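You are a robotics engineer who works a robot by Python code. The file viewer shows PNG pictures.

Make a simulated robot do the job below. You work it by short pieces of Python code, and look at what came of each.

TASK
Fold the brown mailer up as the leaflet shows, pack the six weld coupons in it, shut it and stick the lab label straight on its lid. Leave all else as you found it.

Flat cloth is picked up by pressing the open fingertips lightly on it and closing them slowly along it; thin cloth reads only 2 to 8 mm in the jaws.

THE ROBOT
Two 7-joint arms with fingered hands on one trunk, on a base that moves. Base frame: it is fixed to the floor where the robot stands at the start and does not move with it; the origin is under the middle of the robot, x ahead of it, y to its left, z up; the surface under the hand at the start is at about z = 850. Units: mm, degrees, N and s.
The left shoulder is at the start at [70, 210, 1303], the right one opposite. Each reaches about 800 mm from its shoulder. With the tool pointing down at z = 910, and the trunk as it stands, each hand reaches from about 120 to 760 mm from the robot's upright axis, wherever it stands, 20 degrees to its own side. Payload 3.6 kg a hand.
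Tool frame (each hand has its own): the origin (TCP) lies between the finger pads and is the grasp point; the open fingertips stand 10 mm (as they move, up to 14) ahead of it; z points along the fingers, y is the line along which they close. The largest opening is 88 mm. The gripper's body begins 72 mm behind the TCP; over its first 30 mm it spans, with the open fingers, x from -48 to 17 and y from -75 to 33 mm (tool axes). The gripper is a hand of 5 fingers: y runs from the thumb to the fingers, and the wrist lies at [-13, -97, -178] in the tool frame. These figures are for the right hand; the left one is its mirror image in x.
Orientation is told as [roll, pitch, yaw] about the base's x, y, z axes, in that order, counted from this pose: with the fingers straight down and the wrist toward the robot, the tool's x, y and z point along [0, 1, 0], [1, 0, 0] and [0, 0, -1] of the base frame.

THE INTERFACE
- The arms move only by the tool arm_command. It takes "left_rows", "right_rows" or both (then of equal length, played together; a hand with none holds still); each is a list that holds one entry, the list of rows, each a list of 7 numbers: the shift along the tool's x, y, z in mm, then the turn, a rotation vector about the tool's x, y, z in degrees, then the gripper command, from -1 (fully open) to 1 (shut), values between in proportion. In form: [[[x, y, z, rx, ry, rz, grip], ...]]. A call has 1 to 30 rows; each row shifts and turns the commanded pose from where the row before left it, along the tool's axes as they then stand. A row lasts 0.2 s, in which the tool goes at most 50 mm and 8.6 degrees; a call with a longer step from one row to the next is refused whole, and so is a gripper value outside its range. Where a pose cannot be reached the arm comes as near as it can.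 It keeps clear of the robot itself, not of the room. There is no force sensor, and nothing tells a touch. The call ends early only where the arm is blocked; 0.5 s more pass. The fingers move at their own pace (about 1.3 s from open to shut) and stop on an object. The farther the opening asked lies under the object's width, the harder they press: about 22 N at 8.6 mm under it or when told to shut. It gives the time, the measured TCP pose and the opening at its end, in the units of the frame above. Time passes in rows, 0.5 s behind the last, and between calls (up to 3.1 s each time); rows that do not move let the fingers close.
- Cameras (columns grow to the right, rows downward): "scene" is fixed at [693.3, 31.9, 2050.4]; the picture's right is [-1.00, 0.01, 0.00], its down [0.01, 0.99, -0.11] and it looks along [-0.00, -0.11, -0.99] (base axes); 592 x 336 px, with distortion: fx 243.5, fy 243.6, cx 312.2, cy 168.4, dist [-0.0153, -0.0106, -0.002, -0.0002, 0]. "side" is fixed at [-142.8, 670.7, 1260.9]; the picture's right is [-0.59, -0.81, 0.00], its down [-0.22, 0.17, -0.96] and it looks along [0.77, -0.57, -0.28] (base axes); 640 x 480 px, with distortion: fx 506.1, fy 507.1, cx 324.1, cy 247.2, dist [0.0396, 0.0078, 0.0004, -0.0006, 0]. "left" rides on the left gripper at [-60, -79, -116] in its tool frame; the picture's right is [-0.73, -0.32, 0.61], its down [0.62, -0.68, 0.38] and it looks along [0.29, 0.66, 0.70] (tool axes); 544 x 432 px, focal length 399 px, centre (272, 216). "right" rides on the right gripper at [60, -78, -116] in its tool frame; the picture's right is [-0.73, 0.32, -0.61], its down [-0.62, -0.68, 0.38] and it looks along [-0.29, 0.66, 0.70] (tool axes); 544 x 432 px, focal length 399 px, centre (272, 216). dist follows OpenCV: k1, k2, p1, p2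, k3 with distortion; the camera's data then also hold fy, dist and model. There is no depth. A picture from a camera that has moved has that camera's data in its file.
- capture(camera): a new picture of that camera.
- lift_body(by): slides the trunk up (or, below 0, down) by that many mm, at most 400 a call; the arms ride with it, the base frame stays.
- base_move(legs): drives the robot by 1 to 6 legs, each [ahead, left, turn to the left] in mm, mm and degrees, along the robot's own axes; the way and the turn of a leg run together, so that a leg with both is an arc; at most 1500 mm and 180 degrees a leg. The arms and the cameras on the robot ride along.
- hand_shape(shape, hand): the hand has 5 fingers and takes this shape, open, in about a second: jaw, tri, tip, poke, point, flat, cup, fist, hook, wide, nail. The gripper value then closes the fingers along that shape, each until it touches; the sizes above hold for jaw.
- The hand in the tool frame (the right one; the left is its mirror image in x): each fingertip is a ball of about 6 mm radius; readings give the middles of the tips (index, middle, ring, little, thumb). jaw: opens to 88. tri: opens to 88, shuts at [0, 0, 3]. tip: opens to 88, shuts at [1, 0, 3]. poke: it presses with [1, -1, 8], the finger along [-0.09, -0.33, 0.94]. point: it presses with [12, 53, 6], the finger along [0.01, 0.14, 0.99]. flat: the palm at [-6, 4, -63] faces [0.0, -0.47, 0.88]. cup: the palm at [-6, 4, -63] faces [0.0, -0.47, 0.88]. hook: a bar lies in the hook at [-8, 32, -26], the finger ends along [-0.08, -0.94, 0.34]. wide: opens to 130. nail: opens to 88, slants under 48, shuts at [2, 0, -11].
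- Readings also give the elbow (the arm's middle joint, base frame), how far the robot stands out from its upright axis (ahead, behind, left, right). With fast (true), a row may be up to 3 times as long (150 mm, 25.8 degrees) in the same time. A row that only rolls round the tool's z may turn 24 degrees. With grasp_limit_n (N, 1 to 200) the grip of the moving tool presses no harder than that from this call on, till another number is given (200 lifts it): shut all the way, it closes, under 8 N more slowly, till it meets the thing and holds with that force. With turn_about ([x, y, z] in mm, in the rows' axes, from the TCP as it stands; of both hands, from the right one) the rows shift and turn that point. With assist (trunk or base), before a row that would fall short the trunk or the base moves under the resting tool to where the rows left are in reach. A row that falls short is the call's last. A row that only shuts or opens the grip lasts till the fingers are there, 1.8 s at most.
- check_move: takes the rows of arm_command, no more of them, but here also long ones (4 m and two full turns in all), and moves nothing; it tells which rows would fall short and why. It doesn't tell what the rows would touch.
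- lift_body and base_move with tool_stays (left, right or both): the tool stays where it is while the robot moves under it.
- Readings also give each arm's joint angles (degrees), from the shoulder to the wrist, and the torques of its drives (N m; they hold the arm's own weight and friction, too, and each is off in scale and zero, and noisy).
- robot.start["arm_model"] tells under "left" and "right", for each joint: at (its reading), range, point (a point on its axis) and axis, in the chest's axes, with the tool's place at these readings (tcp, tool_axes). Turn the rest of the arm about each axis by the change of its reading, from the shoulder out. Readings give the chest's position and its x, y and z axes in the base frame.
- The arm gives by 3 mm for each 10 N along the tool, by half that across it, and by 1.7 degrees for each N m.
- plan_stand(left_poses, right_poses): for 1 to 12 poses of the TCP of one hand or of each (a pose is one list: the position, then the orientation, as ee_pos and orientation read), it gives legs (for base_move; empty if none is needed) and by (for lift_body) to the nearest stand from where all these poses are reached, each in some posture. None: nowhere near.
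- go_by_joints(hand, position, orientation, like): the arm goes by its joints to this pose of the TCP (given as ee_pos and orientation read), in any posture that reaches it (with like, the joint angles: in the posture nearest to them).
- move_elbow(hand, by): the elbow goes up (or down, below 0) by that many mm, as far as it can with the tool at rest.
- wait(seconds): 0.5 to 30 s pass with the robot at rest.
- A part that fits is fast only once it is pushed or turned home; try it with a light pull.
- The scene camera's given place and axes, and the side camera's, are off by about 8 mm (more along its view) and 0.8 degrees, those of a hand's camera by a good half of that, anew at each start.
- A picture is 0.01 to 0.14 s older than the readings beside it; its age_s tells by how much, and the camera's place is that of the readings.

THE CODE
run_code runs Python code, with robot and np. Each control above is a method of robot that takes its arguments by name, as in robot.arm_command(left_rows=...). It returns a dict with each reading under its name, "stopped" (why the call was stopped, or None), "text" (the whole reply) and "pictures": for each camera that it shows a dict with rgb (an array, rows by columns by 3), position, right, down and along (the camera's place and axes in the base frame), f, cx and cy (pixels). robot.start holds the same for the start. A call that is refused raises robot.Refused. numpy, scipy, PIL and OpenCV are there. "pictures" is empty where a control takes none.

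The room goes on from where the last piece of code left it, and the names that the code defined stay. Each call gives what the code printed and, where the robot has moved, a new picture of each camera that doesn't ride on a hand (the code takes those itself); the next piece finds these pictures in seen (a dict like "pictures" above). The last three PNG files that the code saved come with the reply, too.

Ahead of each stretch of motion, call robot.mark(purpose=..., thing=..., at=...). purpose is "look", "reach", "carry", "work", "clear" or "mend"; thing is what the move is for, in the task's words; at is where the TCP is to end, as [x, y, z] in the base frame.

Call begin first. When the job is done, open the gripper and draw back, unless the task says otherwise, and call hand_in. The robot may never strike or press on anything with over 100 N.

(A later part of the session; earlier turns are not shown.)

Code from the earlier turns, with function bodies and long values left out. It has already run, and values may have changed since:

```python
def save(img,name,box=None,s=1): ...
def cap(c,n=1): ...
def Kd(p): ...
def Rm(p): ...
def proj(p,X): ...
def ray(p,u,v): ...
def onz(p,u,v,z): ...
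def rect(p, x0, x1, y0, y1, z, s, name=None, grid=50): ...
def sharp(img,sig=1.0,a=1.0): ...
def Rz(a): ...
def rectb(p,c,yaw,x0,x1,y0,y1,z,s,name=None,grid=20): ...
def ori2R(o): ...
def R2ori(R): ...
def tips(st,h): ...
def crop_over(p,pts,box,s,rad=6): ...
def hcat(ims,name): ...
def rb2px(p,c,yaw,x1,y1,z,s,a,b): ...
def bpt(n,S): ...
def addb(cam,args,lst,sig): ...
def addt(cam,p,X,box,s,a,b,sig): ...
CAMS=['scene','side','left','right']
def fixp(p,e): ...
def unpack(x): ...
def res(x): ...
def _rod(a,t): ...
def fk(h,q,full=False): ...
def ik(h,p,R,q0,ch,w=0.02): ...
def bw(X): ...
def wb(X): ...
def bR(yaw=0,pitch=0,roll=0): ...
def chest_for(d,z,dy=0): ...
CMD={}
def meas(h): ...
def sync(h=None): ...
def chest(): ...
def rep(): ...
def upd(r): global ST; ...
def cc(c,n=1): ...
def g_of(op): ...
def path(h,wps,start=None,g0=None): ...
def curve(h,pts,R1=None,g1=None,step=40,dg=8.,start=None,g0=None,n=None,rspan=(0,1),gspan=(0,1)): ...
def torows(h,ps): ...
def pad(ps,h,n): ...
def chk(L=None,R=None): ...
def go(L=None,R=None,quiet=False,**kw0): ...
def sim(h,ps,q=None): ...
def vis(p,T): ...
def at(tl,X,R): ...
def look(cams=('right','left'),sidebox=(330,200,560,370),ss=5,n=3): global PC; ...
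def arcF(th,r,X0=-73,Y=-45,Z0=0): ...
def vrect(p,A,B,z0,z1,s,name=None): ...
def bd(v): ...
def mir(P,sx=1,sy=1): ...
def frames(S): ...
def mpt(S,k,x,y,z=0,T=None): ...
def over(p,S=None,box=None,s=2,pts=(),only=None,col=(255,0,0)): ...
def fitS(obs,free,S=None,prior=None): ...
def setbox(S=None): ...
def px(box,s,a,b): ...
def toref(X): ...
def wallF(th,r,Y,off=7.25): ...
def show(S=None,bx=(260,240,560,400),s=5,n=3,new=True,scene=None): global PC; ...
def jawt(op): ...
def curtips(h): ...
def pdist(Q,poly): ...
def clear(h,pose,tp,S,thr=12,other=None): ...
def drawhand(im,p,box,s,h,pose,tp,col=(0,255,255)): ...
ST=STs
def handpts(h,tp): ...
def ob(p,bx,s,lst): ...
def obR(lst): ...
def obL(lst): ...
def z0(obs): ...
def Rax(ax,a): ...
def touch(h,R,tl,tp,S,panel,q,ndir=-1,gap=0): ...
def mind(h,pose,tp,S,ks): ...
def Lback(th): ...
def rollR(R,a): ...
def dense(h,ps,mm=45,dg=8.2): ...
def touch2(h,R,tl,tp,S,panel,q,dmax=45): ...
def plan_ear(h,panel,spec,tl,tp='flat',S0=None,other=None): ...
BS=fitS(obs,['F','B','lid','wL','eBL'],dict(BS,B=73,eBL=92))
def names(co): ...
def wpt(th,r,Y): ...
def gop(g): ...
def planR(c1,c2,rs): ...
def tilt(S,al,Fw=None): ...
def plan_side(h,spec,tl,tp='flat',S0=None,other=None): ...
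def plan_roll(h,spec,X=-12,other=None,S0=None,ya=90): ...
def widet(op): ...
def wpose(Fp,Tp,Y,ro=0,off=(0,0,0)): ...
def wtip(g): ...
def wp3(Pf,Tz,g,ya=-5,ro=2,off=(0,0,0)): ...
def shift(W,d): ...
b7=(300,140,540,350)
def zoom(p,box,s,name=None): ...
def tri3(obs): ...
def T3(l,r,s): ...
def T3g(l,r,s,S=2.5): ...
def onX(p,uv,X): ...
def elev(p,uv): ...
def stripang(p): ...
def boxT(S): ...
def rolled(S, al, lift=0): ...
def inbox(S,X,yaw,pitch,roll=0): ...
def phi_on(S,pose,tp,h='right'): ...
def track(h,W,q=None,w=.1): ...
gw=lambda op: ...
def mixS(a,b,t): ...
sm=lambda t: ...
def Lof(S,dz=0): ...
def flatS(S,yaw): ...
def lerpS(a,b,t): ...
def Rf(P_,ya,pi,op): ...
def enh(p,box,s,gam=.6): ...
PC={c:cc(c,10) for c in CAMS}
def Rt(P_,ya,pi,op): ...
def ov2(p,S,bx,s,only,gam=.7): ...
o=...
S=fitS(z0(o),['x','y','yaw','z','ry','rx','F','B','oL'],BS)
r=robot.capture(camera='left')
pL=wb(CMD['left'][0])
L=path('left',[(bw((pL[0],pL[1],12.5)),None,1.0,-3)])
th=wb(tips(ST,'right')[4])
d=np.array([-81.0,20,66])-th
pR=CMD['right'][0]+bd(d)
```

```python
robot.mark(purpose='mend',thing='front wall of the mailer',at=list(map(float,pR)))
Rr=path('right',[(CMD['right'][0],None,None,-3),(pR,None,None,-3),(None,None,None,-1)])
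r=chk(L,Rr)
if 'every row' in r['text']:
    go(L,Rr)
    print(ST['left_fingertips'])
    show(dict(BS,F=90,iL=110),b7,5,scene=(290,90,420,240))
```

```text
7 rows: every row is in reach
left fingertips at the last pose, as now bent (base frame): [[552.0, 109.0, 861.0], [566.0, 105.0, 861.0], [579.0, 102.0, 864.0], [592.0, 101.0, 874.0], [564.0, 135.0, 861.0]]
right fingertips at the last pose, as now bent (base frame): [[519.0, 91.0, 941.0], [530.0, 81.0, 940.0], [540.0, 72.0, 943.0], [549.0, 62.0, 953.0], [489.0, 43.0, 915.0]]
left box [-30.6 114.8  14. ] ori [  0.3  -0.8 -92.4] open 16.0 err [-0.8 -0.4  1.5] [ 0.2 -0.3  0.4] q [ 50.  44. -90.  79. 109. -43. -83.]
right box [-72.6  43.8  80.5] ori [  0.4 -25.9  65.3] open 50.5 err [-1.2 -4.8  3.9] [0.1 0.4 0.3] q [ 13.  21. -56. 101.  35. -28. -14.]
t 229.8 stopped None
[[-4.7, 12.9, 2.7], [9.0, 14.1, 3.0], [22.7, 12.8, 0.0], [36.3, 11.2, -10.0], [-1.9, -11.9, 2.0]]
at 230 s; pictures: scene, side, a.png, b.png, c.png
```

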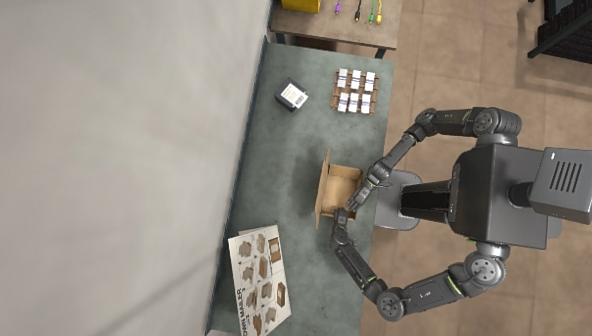

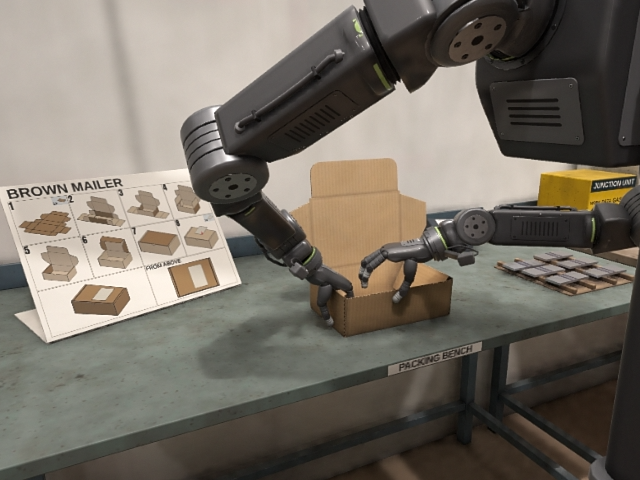

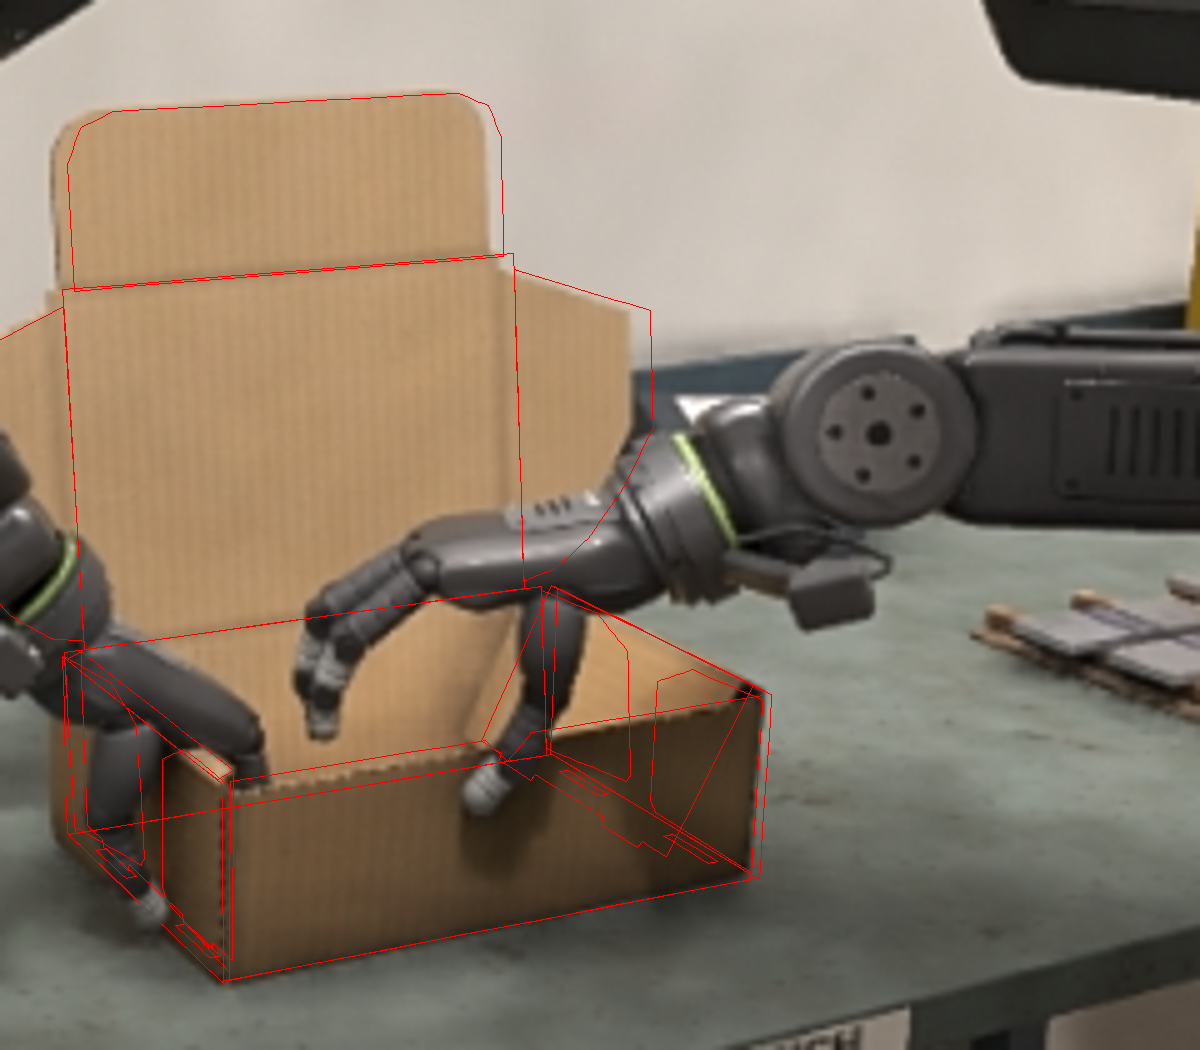

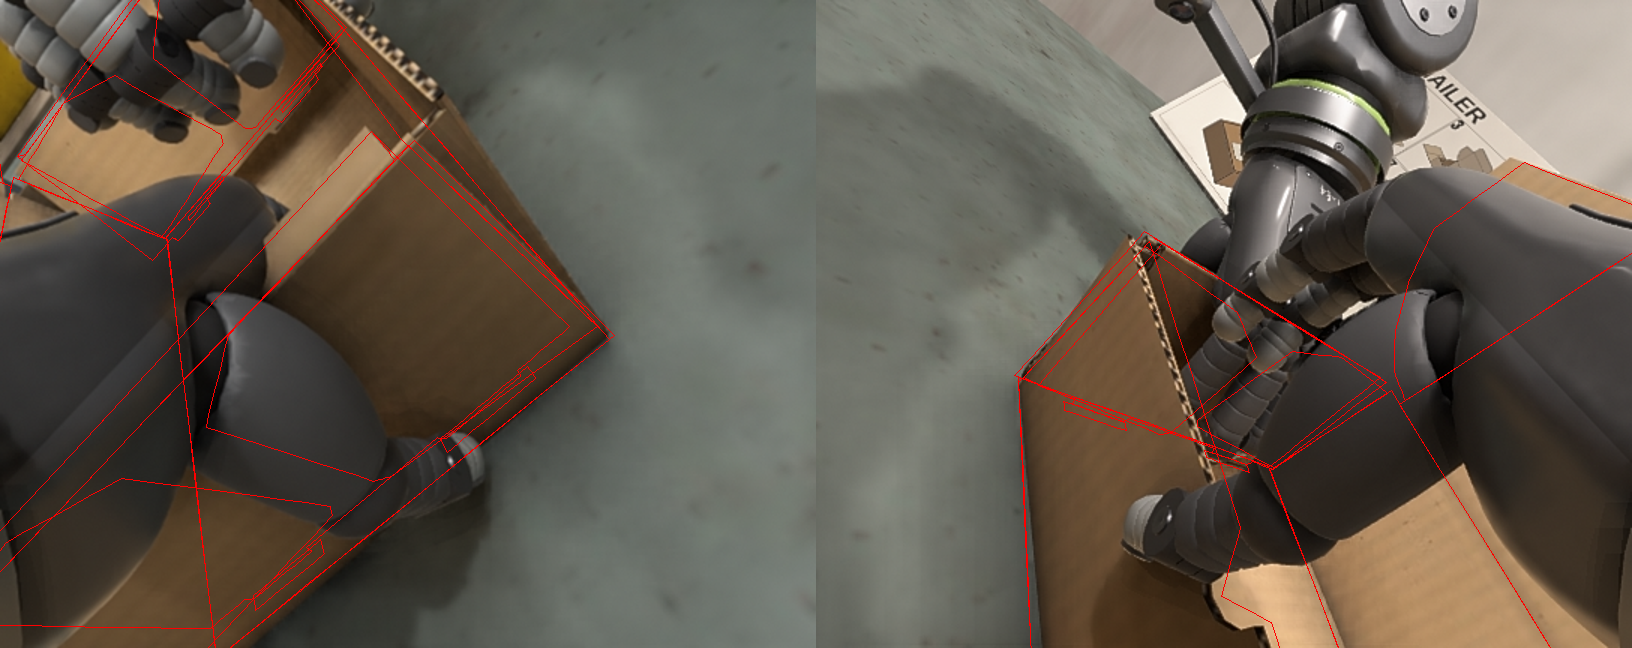

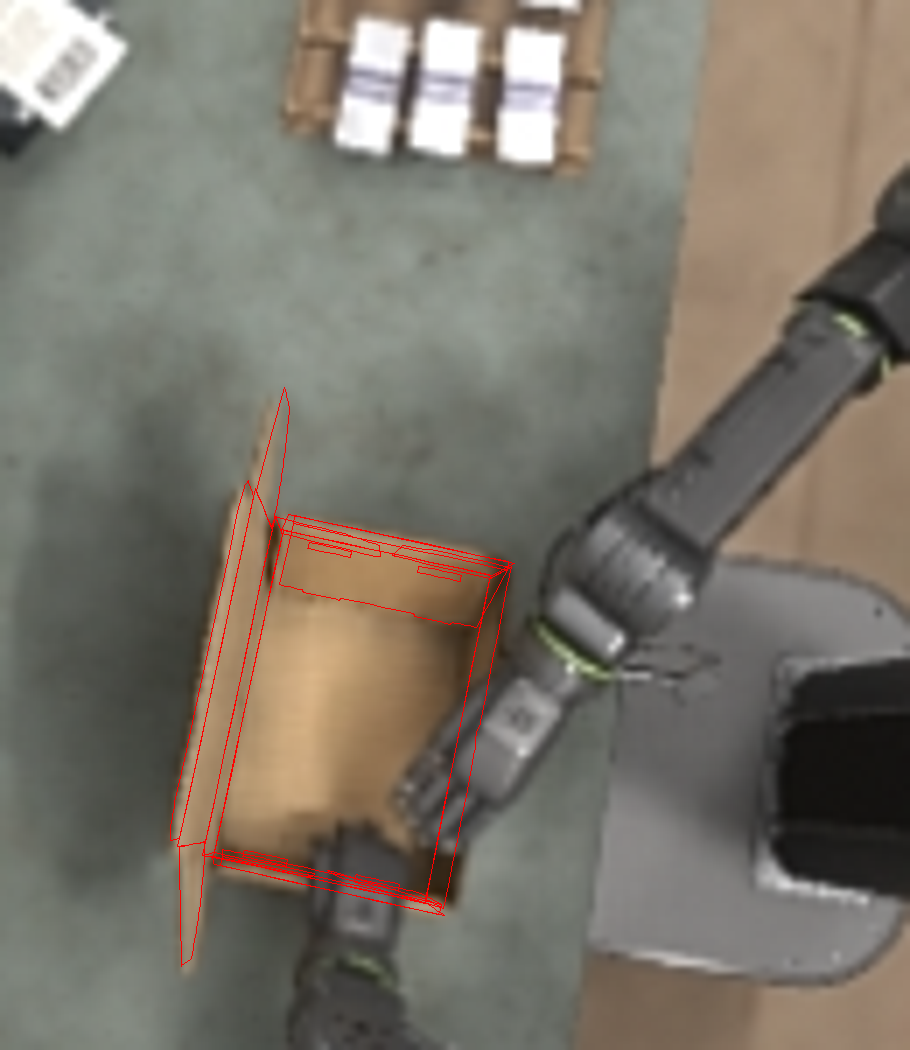

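```python
PC={c:cc(c,8) for c in CAMS}
zoom(PC['side'],(300,240,470,350),9,'a.png')
hcat([enh(PC['left'],(130,0,440,290),3,.7),enh(PC['right'],(130,140,380,430),3,.7)],'b.png')
enh(PC['left'],(160,40,320,210),7,.7).save('c.png')
```

```text
at 230 s; pictures: a.png, b.png, c.png
```

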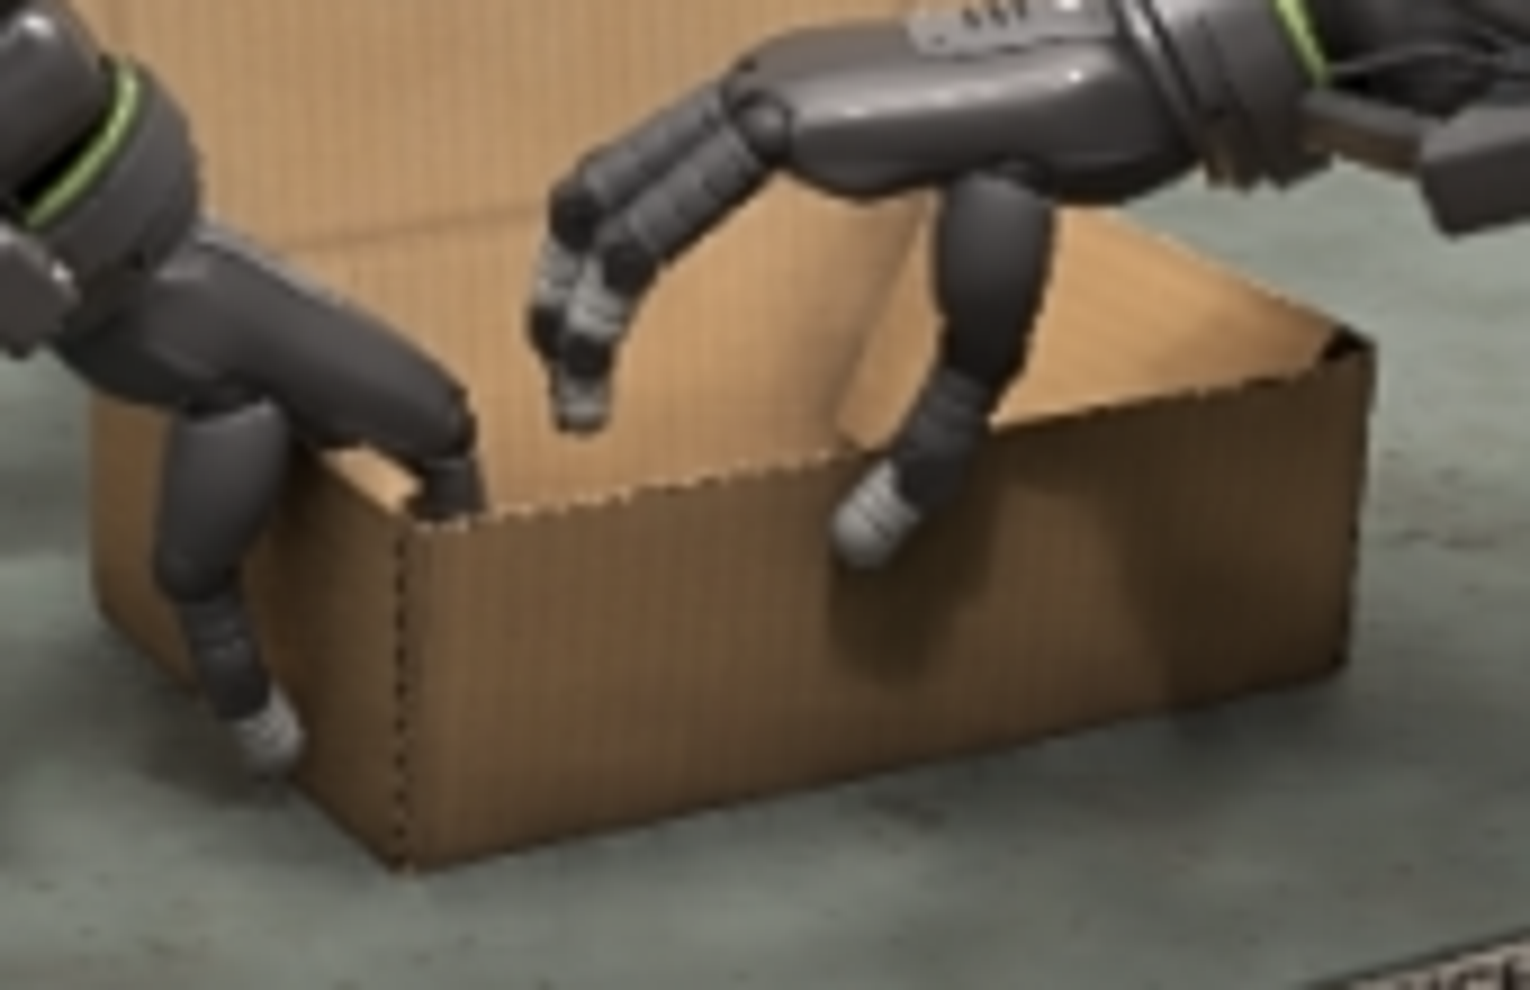

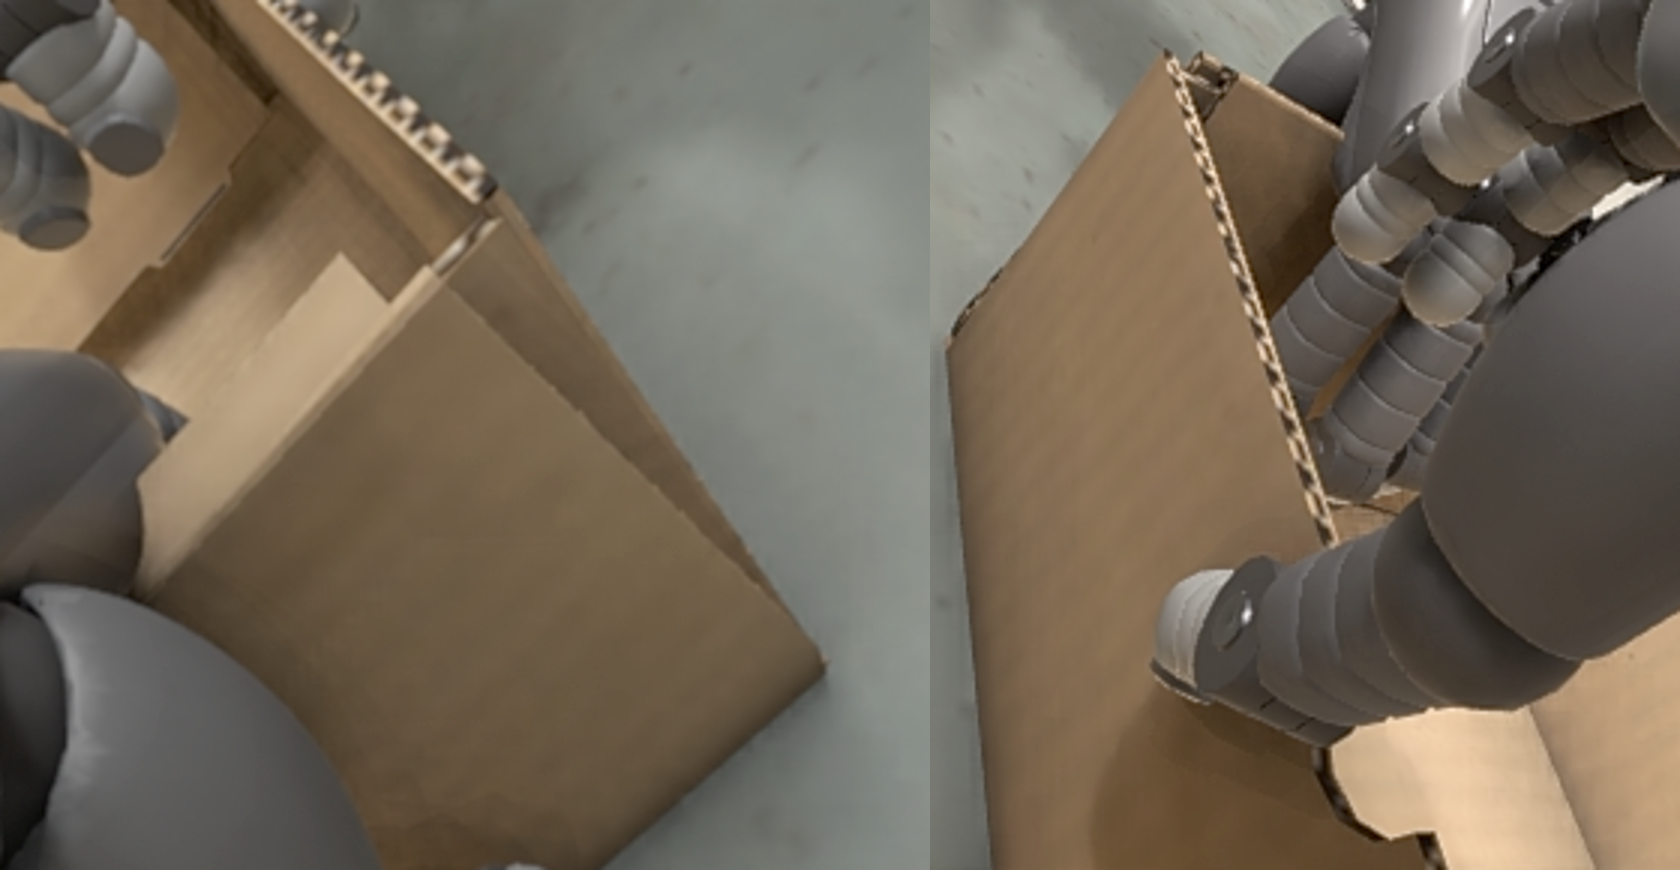

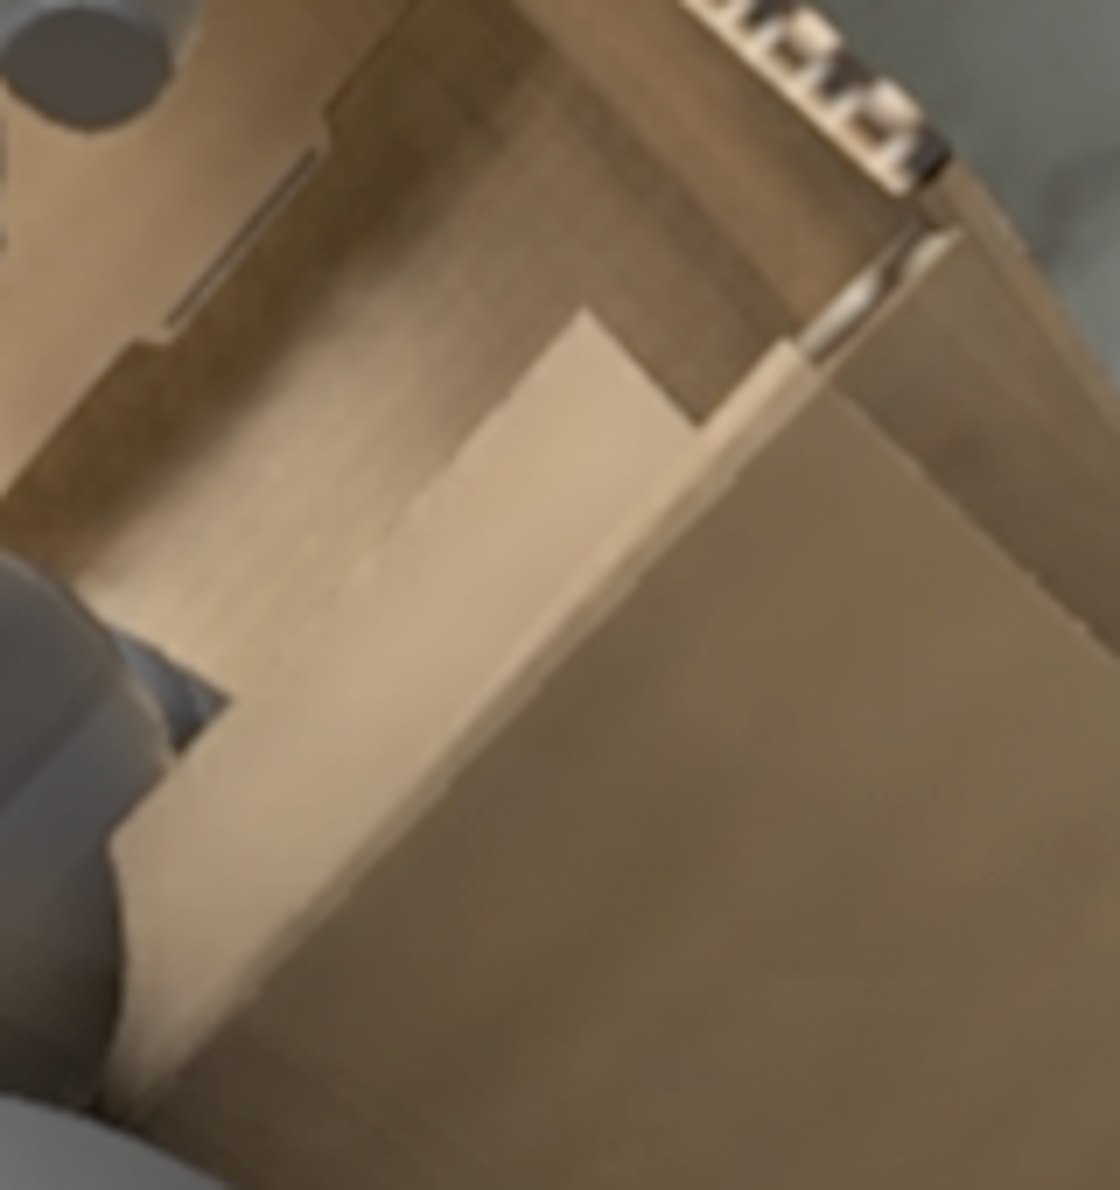

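```python
o=ob(PC['side'],(300,240),9,[('oL',(-77,118,-1.25),403,875),('oR',(-77,-118,-1.25),1347,672),('oR',(-77,-196,-1.25),1375,345),('F',(-153,115,-1.25),425,530),('oL',(77,118,-1.25),97,605)])
o+=ob(PC['side'],(300,140),5,[('lid',(302,106),48,292),('lid',(302,-106),500,256),('wR',(271.5,-175.3),630,312)])
o+=ob(PC['left'],(130,0),3,[('oL',(-77,118,-1.25),828,668),('oL',(-77,196,0),437,272),('F',(-153,115,0),488,197)])
o+=ob(PC['right'],(130,140),3,[('oL',(-77,118,-1.25),947-930,342),('F',(-153,115,0),1167-930,52),('oL',(-77,196,0),1200-930,56)])
S=fitS(z0(o),['x','y','yaw','F','B','oL'],dict(BS,sL=72,iL=104))
hcat([ov2(PC['left'],S,(225,70,295,125),12,['oL','sL']),enh(PC['right'],(240,280,310,330),12,.6)],'a.png')
for s_ in (60,70,80,90):
    T=dict(S,sL=s_); a,b,c=[proj(PC['left'],mpt(T,*q)) for q in (('sL',-73,196,-1.25),('sL',-73,203,-1.25),('oL',-77,196,-1.25))]
    print(s_,(b-a).round(1),(b-c).round(1))
print((np.array([585,308])-[700,432])/7,(np.array([585,308])-[830,385])/7)
```

```text
{'x': np.float64(24.0), 'y': np.float64(22.4), 'yaw': np.float64(-1.1), 'F': np.float64(83.5), 'B': np.float64(83.0), 'oL': np.float64(89.3)} res [ 0.1 -0.6  0.7 -0.6  0.  -1.   2.2 -0.6  0.4 -0.2  1.1 -0.3 -0.7 -0.9  0.1 -0.9  2.1  0.5 -3.3  0.4 -2.  -2.8 -2.6 -2.7  0.3 -0.9  0.2 -1.7]
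60 [-19.  -20.3] [-35.4 -10.9]
70 [-16.5 -18.2] [-33.4  -9.5]
80 [-13.5 -15.7] [-30.9  -7.5]
90 [-10.2 -12.7] [-28.  -5.]
[-16.4 -17.7] [-35. -11.]
at 230 s; pictures: a.png
```

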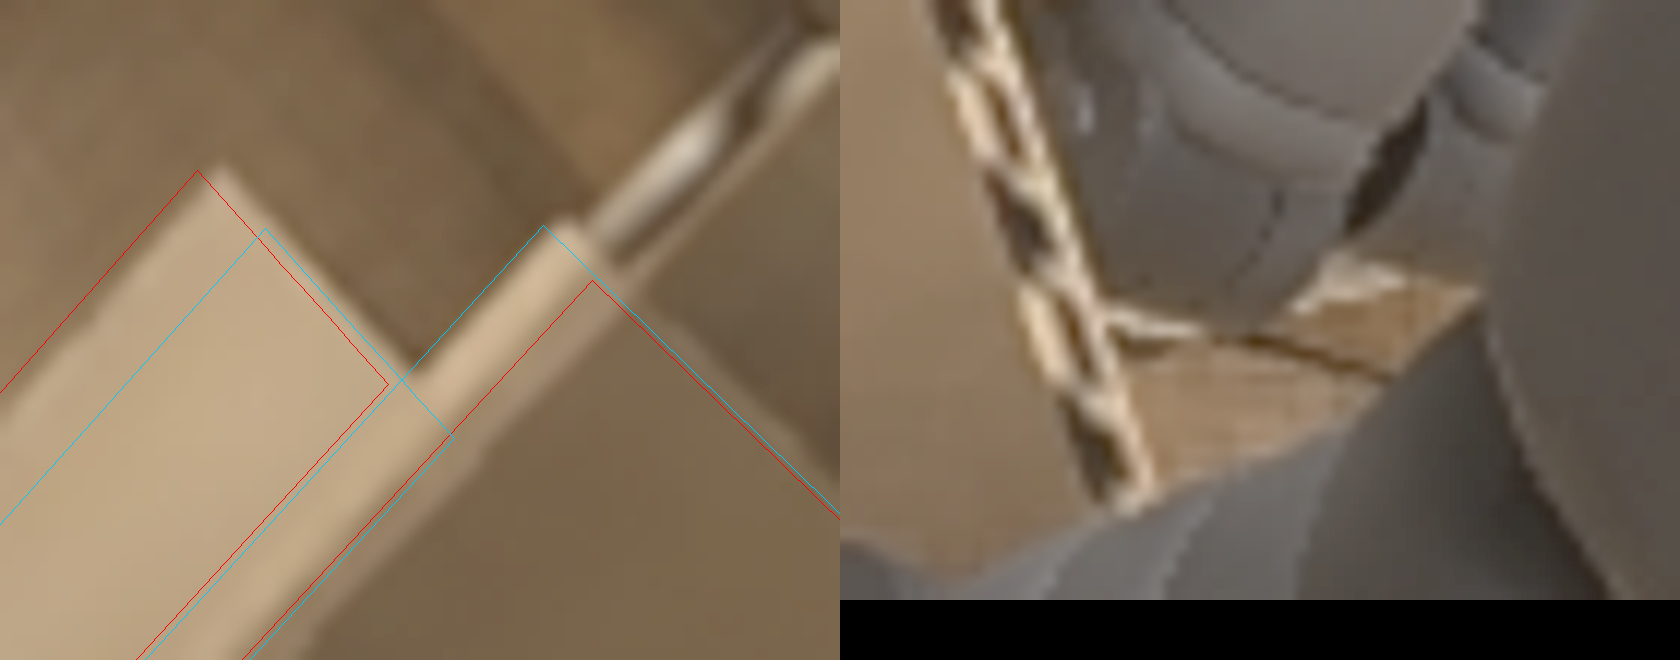

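```python
BS.update(S); setbox(BS)
pL=wb(CMD['left'][0]); th=wb(tips(ST,'right')[4]); print(pL,th)
L=path('left',[(bw((pL[0],pL[1],7.5)),None,1.0,-2)])
pR=CMD['right'][0]+bd((10.5,0,0))
Rr=path('right',[(CMD['right'][0],None,None,-3),(pR,None,None,-3),(None,None,None,-1)])
robot.mark(purpose='mend',thing='front wall of the mailer',at=list(map(float,pR)))
r=chk(L,Rr)
if 'every row' in r['text']:
    go(L,Rr)
    print(ST['left_fingertips'],wb(tips(ST,'right')[4]))
    show(dict(BS,F=90),b7,5,scene=None)
    hcat([ov2(PC['left'],dict(BS,F=90),(225,60,315,135),10,['oL','sL','F']),enh(PC['right'],(240,280,310,330),10,.6)],'c.png')
```

```text
[-30.2 115.2  12.5] [-91.1  19.7  63.1]
7 rows: every row is in reach
left fingertips at the last pose, as now bent (base frame): [[553.0, 111.0, 856.0], [566.0, 106.0, 856.0], [580.0, 103.0, 859.0], [593.0, 102.0, 869.0], [563.0, 134.0, 856.0]]
right fingertips at the last pose, as now bent (base frame): [[529.0, 89.0, 941.0], [540.0, 79.0, 940.0], [550.0, 70.0, 943.0], [559.0, 60.0, 953.0], [495.0, 40.0, 913.0]]
left box [-27.8 115.   11.5] ori [  0.3  -0.8 -94.3] open 16.3 err [ 2.4 -0.2  4. ] [ 0.2 -0.3  0.5] q [ 50.  43. -89.  78. 110. -44. -83.]
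right box [-64.2  46.3  79.5] ori [  0.7 -25.7  63.3] open 49.7 err [-0.6 -3.9  2.9] [0.  0.7 0.4] q [ 15.  21. -57.  99.  37. -28. -14.]
t 231.6 stopped None
[[-4.0, 12.3, 2.5], [9.1, 13.5, 3.4], [22.7, 12.8, 0.0], [36.0, 10.3, -9.5], [-1.9, -11.9, 2.0]] [-76.7  19.5  63.2]
at 232 s; pictures: scene, side, a.png, b.png, c.png
```

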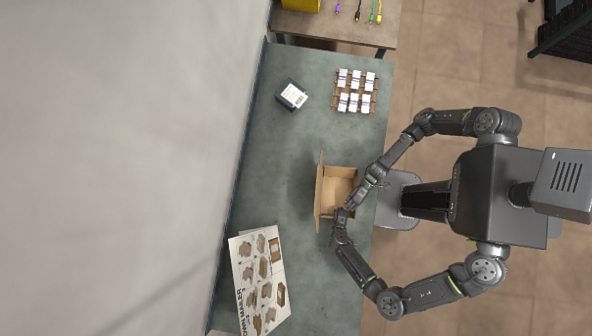

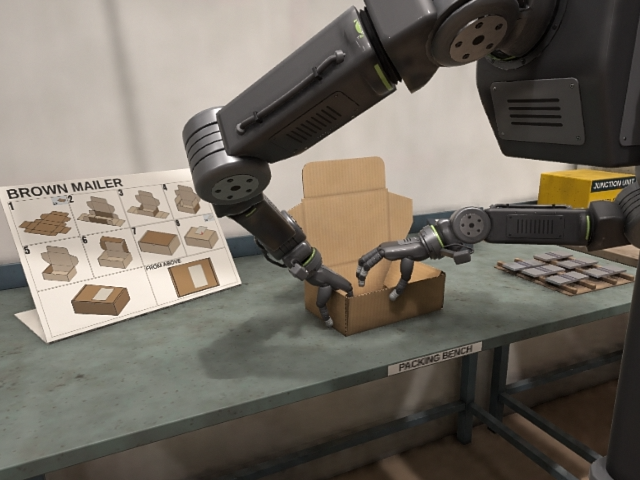

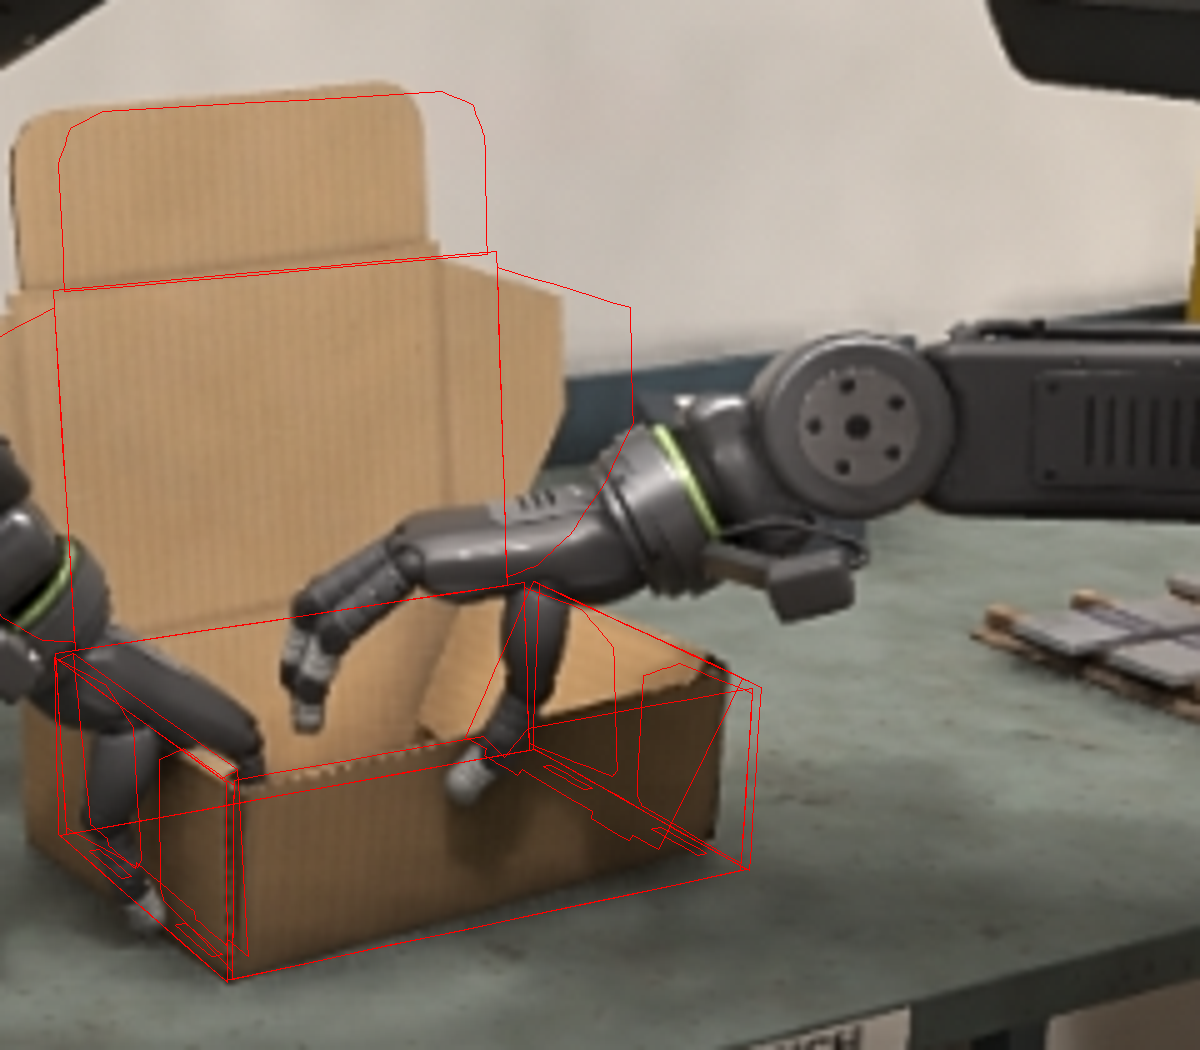

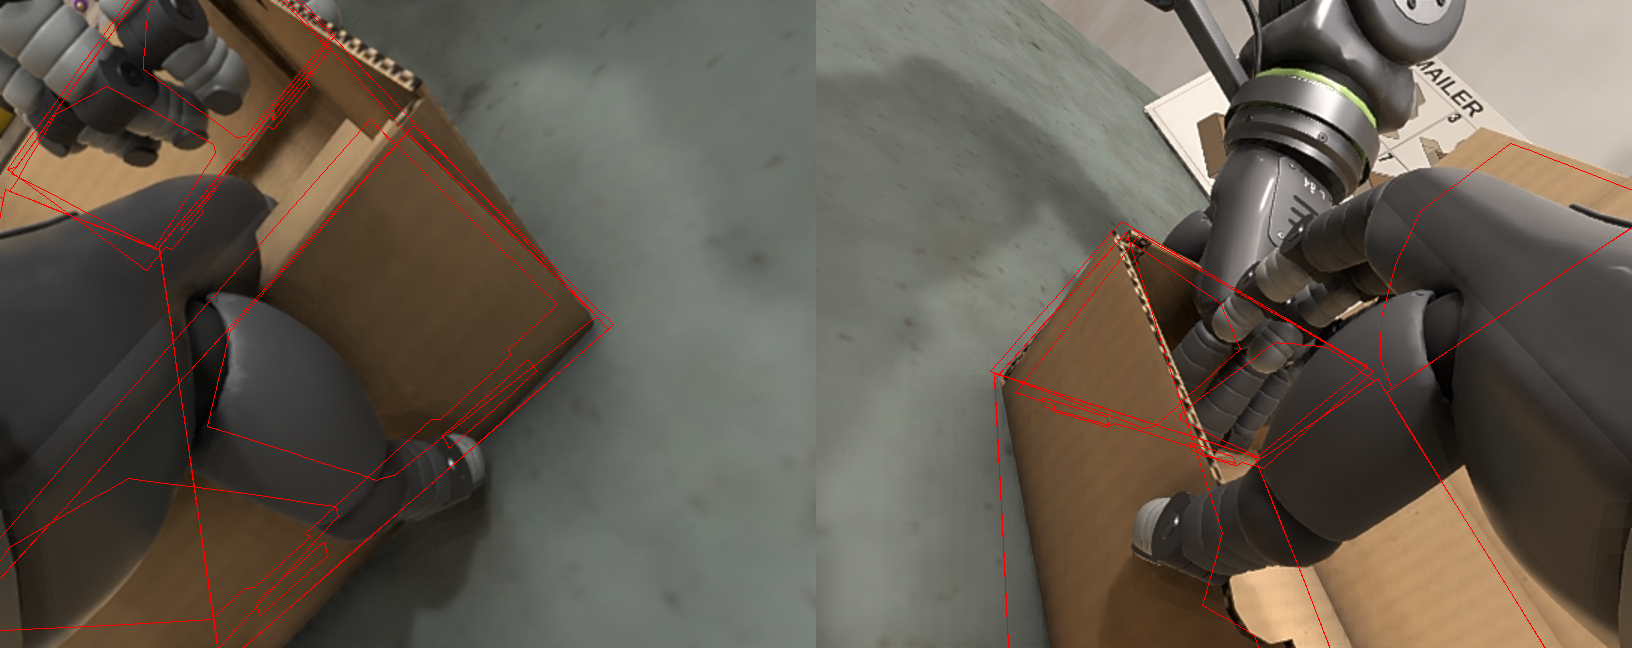

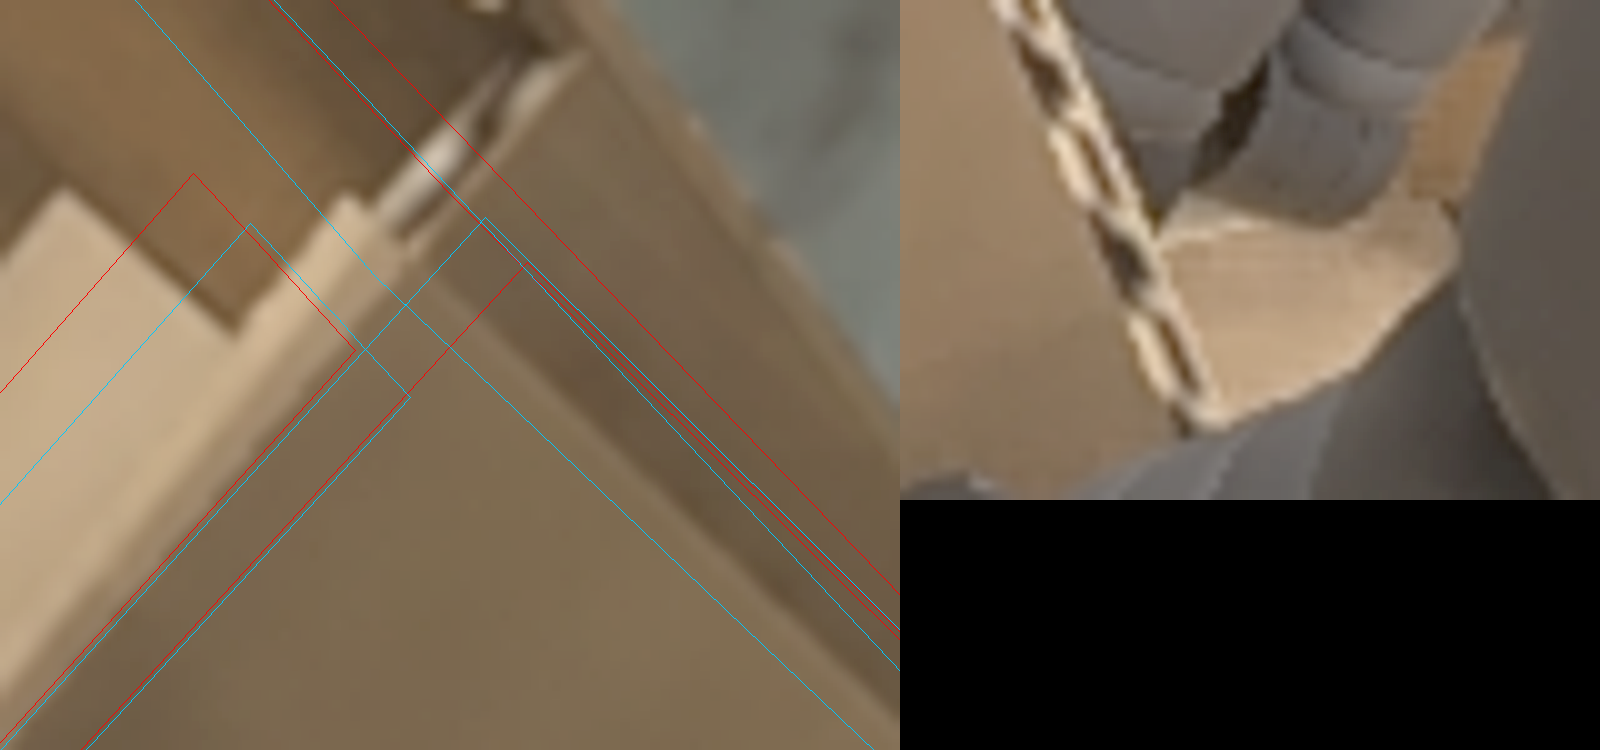

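```python
PC={c:cc(c,6) for c in CAMS}
zoom(PC['side'],(295,240,465,350),9,'a.png')
hcat([enh(PC['left'],(130,0,440,290),3,.7),enh(PC['right'],(110,140,360,430),3,.7)],'b.png')
```

```text
at 232 s; pictures: a.png, b.png
```

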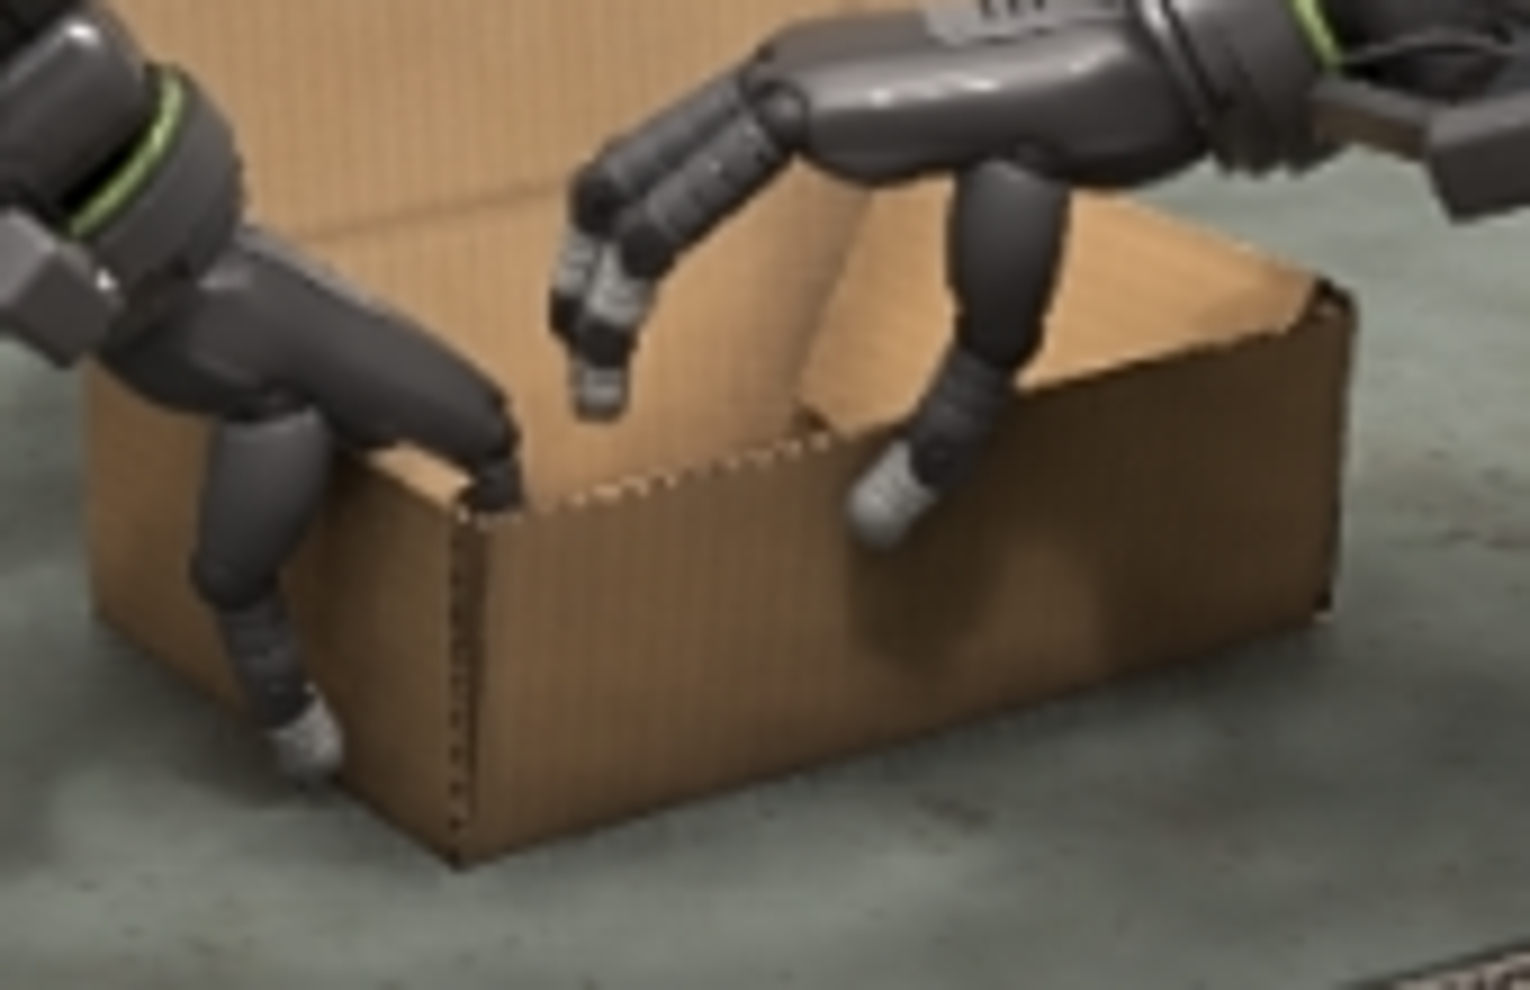

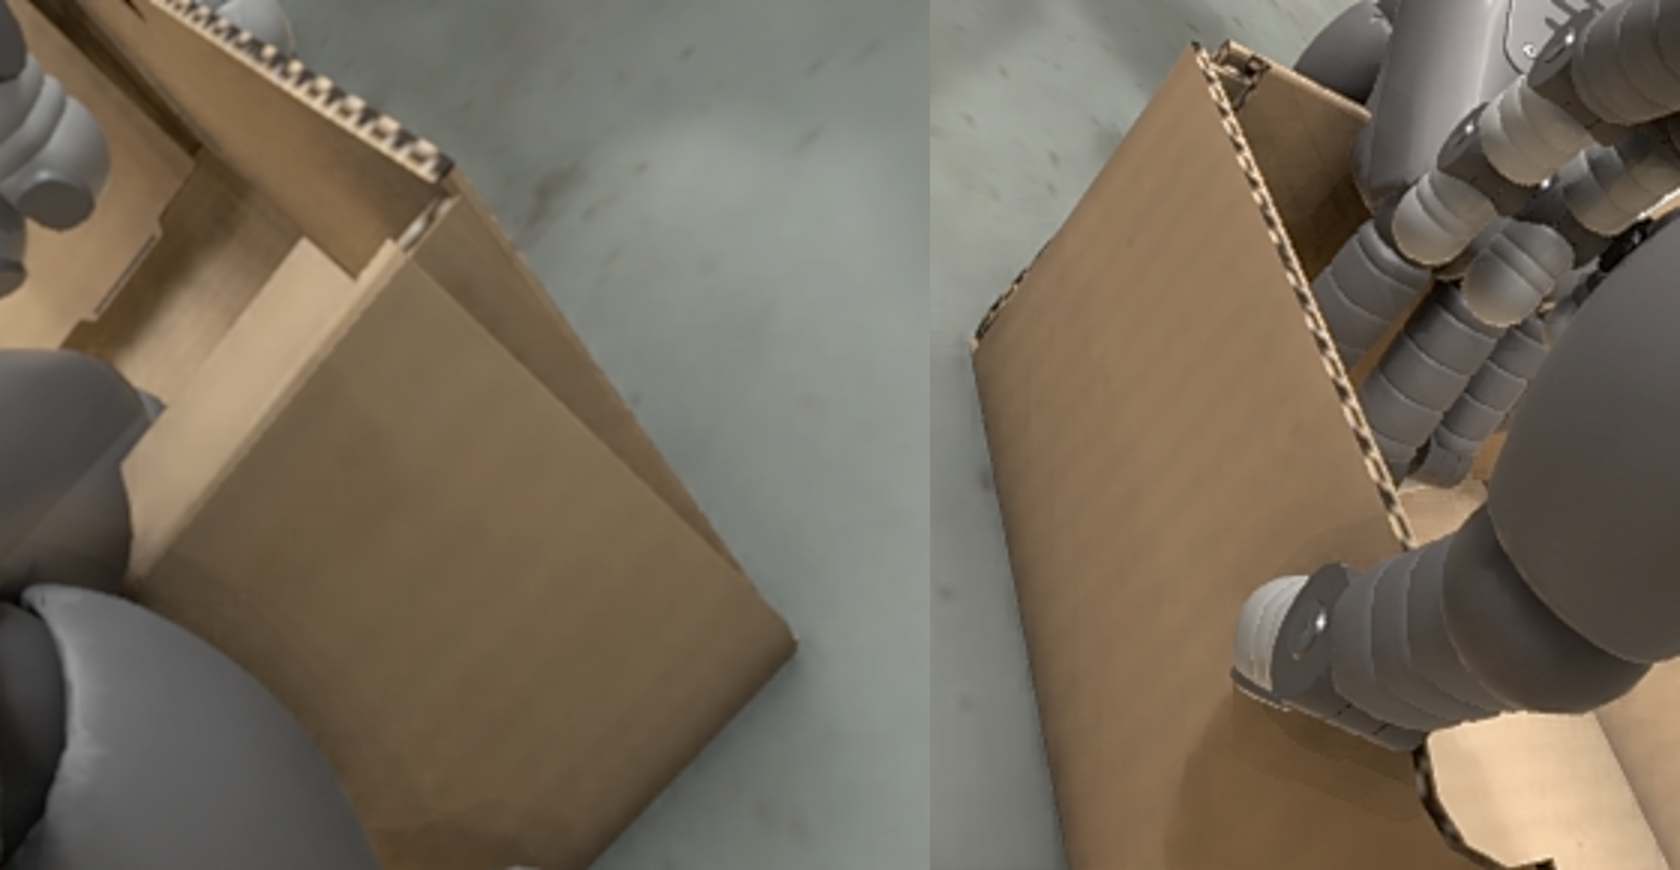

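```python
o=ob(PC['side'],(295,240),9,[('oL',(-77,118,-1.25),460,872),('oR',(-77,-118,-1.25),1332,615),('oR',(-77,-196,-1.25),1355,298),('F',(-153,115,-1.25),488,525),('oL',(77,118,-1.25),95,615)])
o+=ob(PC['side'],(300,140),5,[('lid',(302,106),10,297),('lid',(302,-106),437,243),('wR',(271.5,-175.3),563,297)])
o+=ob(PC['left'],(130,0),3,[('oL',(-77,118,-1.25),799,645),('oL',(-77,196,0),398,248),('F',(-153,115,0),447,172)])
o+=ob(PC['right'],(110,140),3,[('oL',(-77,118,-1.25),972-930,342),('F',(-153,115,0),1196-930,46),('oL',(-77,196,0),1229-930,44)])
S=fitS(z0(o),['x','y','yaw','rx','F','B','oL'],dict(BS,sL=72,iL=104))
S=fitS(z0(o),['x','y','yaw','F','B','oL'],dict(BS,sL=72,iL=104))
BS.update(S); setbox(BS); rep(); print([wb(x) for x in tips(ST,'left')],[wb(x) for x in tips(ST,'right')])
show(BS,(290,140,530,350),5,new=False,scene=(290,90,420,240))
```

```text
{'x': np.float64(38.3), 'y': np.float64(26.3), 'yaw': np.float64(4.9), 'rx': np.float64(-0.1), 'F': np.float64(83.5), 'B': np.float64(82.9), 'oL': np.float64(89.4)} res [ 0.3 -1.1  0.2  0.6 -0.2 -0.1  2.1 -0.9  0.2 -0.5  1.4 -0.9 -0.3  0.5 -0.5  0.3  3.2  0.3 -0.3  1.2 -0.8 -0.4 -3.9 -0.5 -0.7  0.7 -0.7  0.8]
{'x': np.float64(38.3), 'y': np.float64(26.4), 'yaw': np.float64(4.8), 'F': np.float64(83.5), 'B': np.float64(82.8), 'oL': np.float64(89.3)} res [ 0.3 -1.2  0.2  0.7 -0.2  0.   2.1 -1.   0.2 -0.6  1.5 -0.9 -0.3  0.5 -0.5  0.4  3.2  0.4 -0.5  1.1 -1.2 -0.7 -3.8 -0.8 -0.5  0.5 -0.6  0.5]
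left box [-30.2 114.4  11.5] ori [   0.3   -0.8 -100.3] open 16.3 err [ 2.4 -0.5  4. ] [ 0.1 -0.3  0.5] q [ 50.  43. -89.  78. 110. -44. -83.]
right box [-73.6  49.9  79.5] ori [  0.7 -25.7  57.3] open 49.7 err [-1.  -3.8  2.9] [0.1 0.7 0.4] q [ 15.  21. -57.  99.  37. -28. -14.]
t 231.6 stopped None
[array([-36.3, 103. ,   9.2]), array([-23.6,  99.5,   8.3]), array([-10.1,  97.8,  11.8]), array([ 3.4, 98. , 21.3]), array([-29.9, 126.4,   9.3])] [array([-61.6,  76.6,  89.7]), array([-48.9,  69.1,  89.6]), array([-39.5,  61.3,  92.5]), array([-28.8,  51.5, 102.1]), array([-88.8,  24.5,  63.2])]
at 232 s; pictures: a.png, b.png, c.png
```

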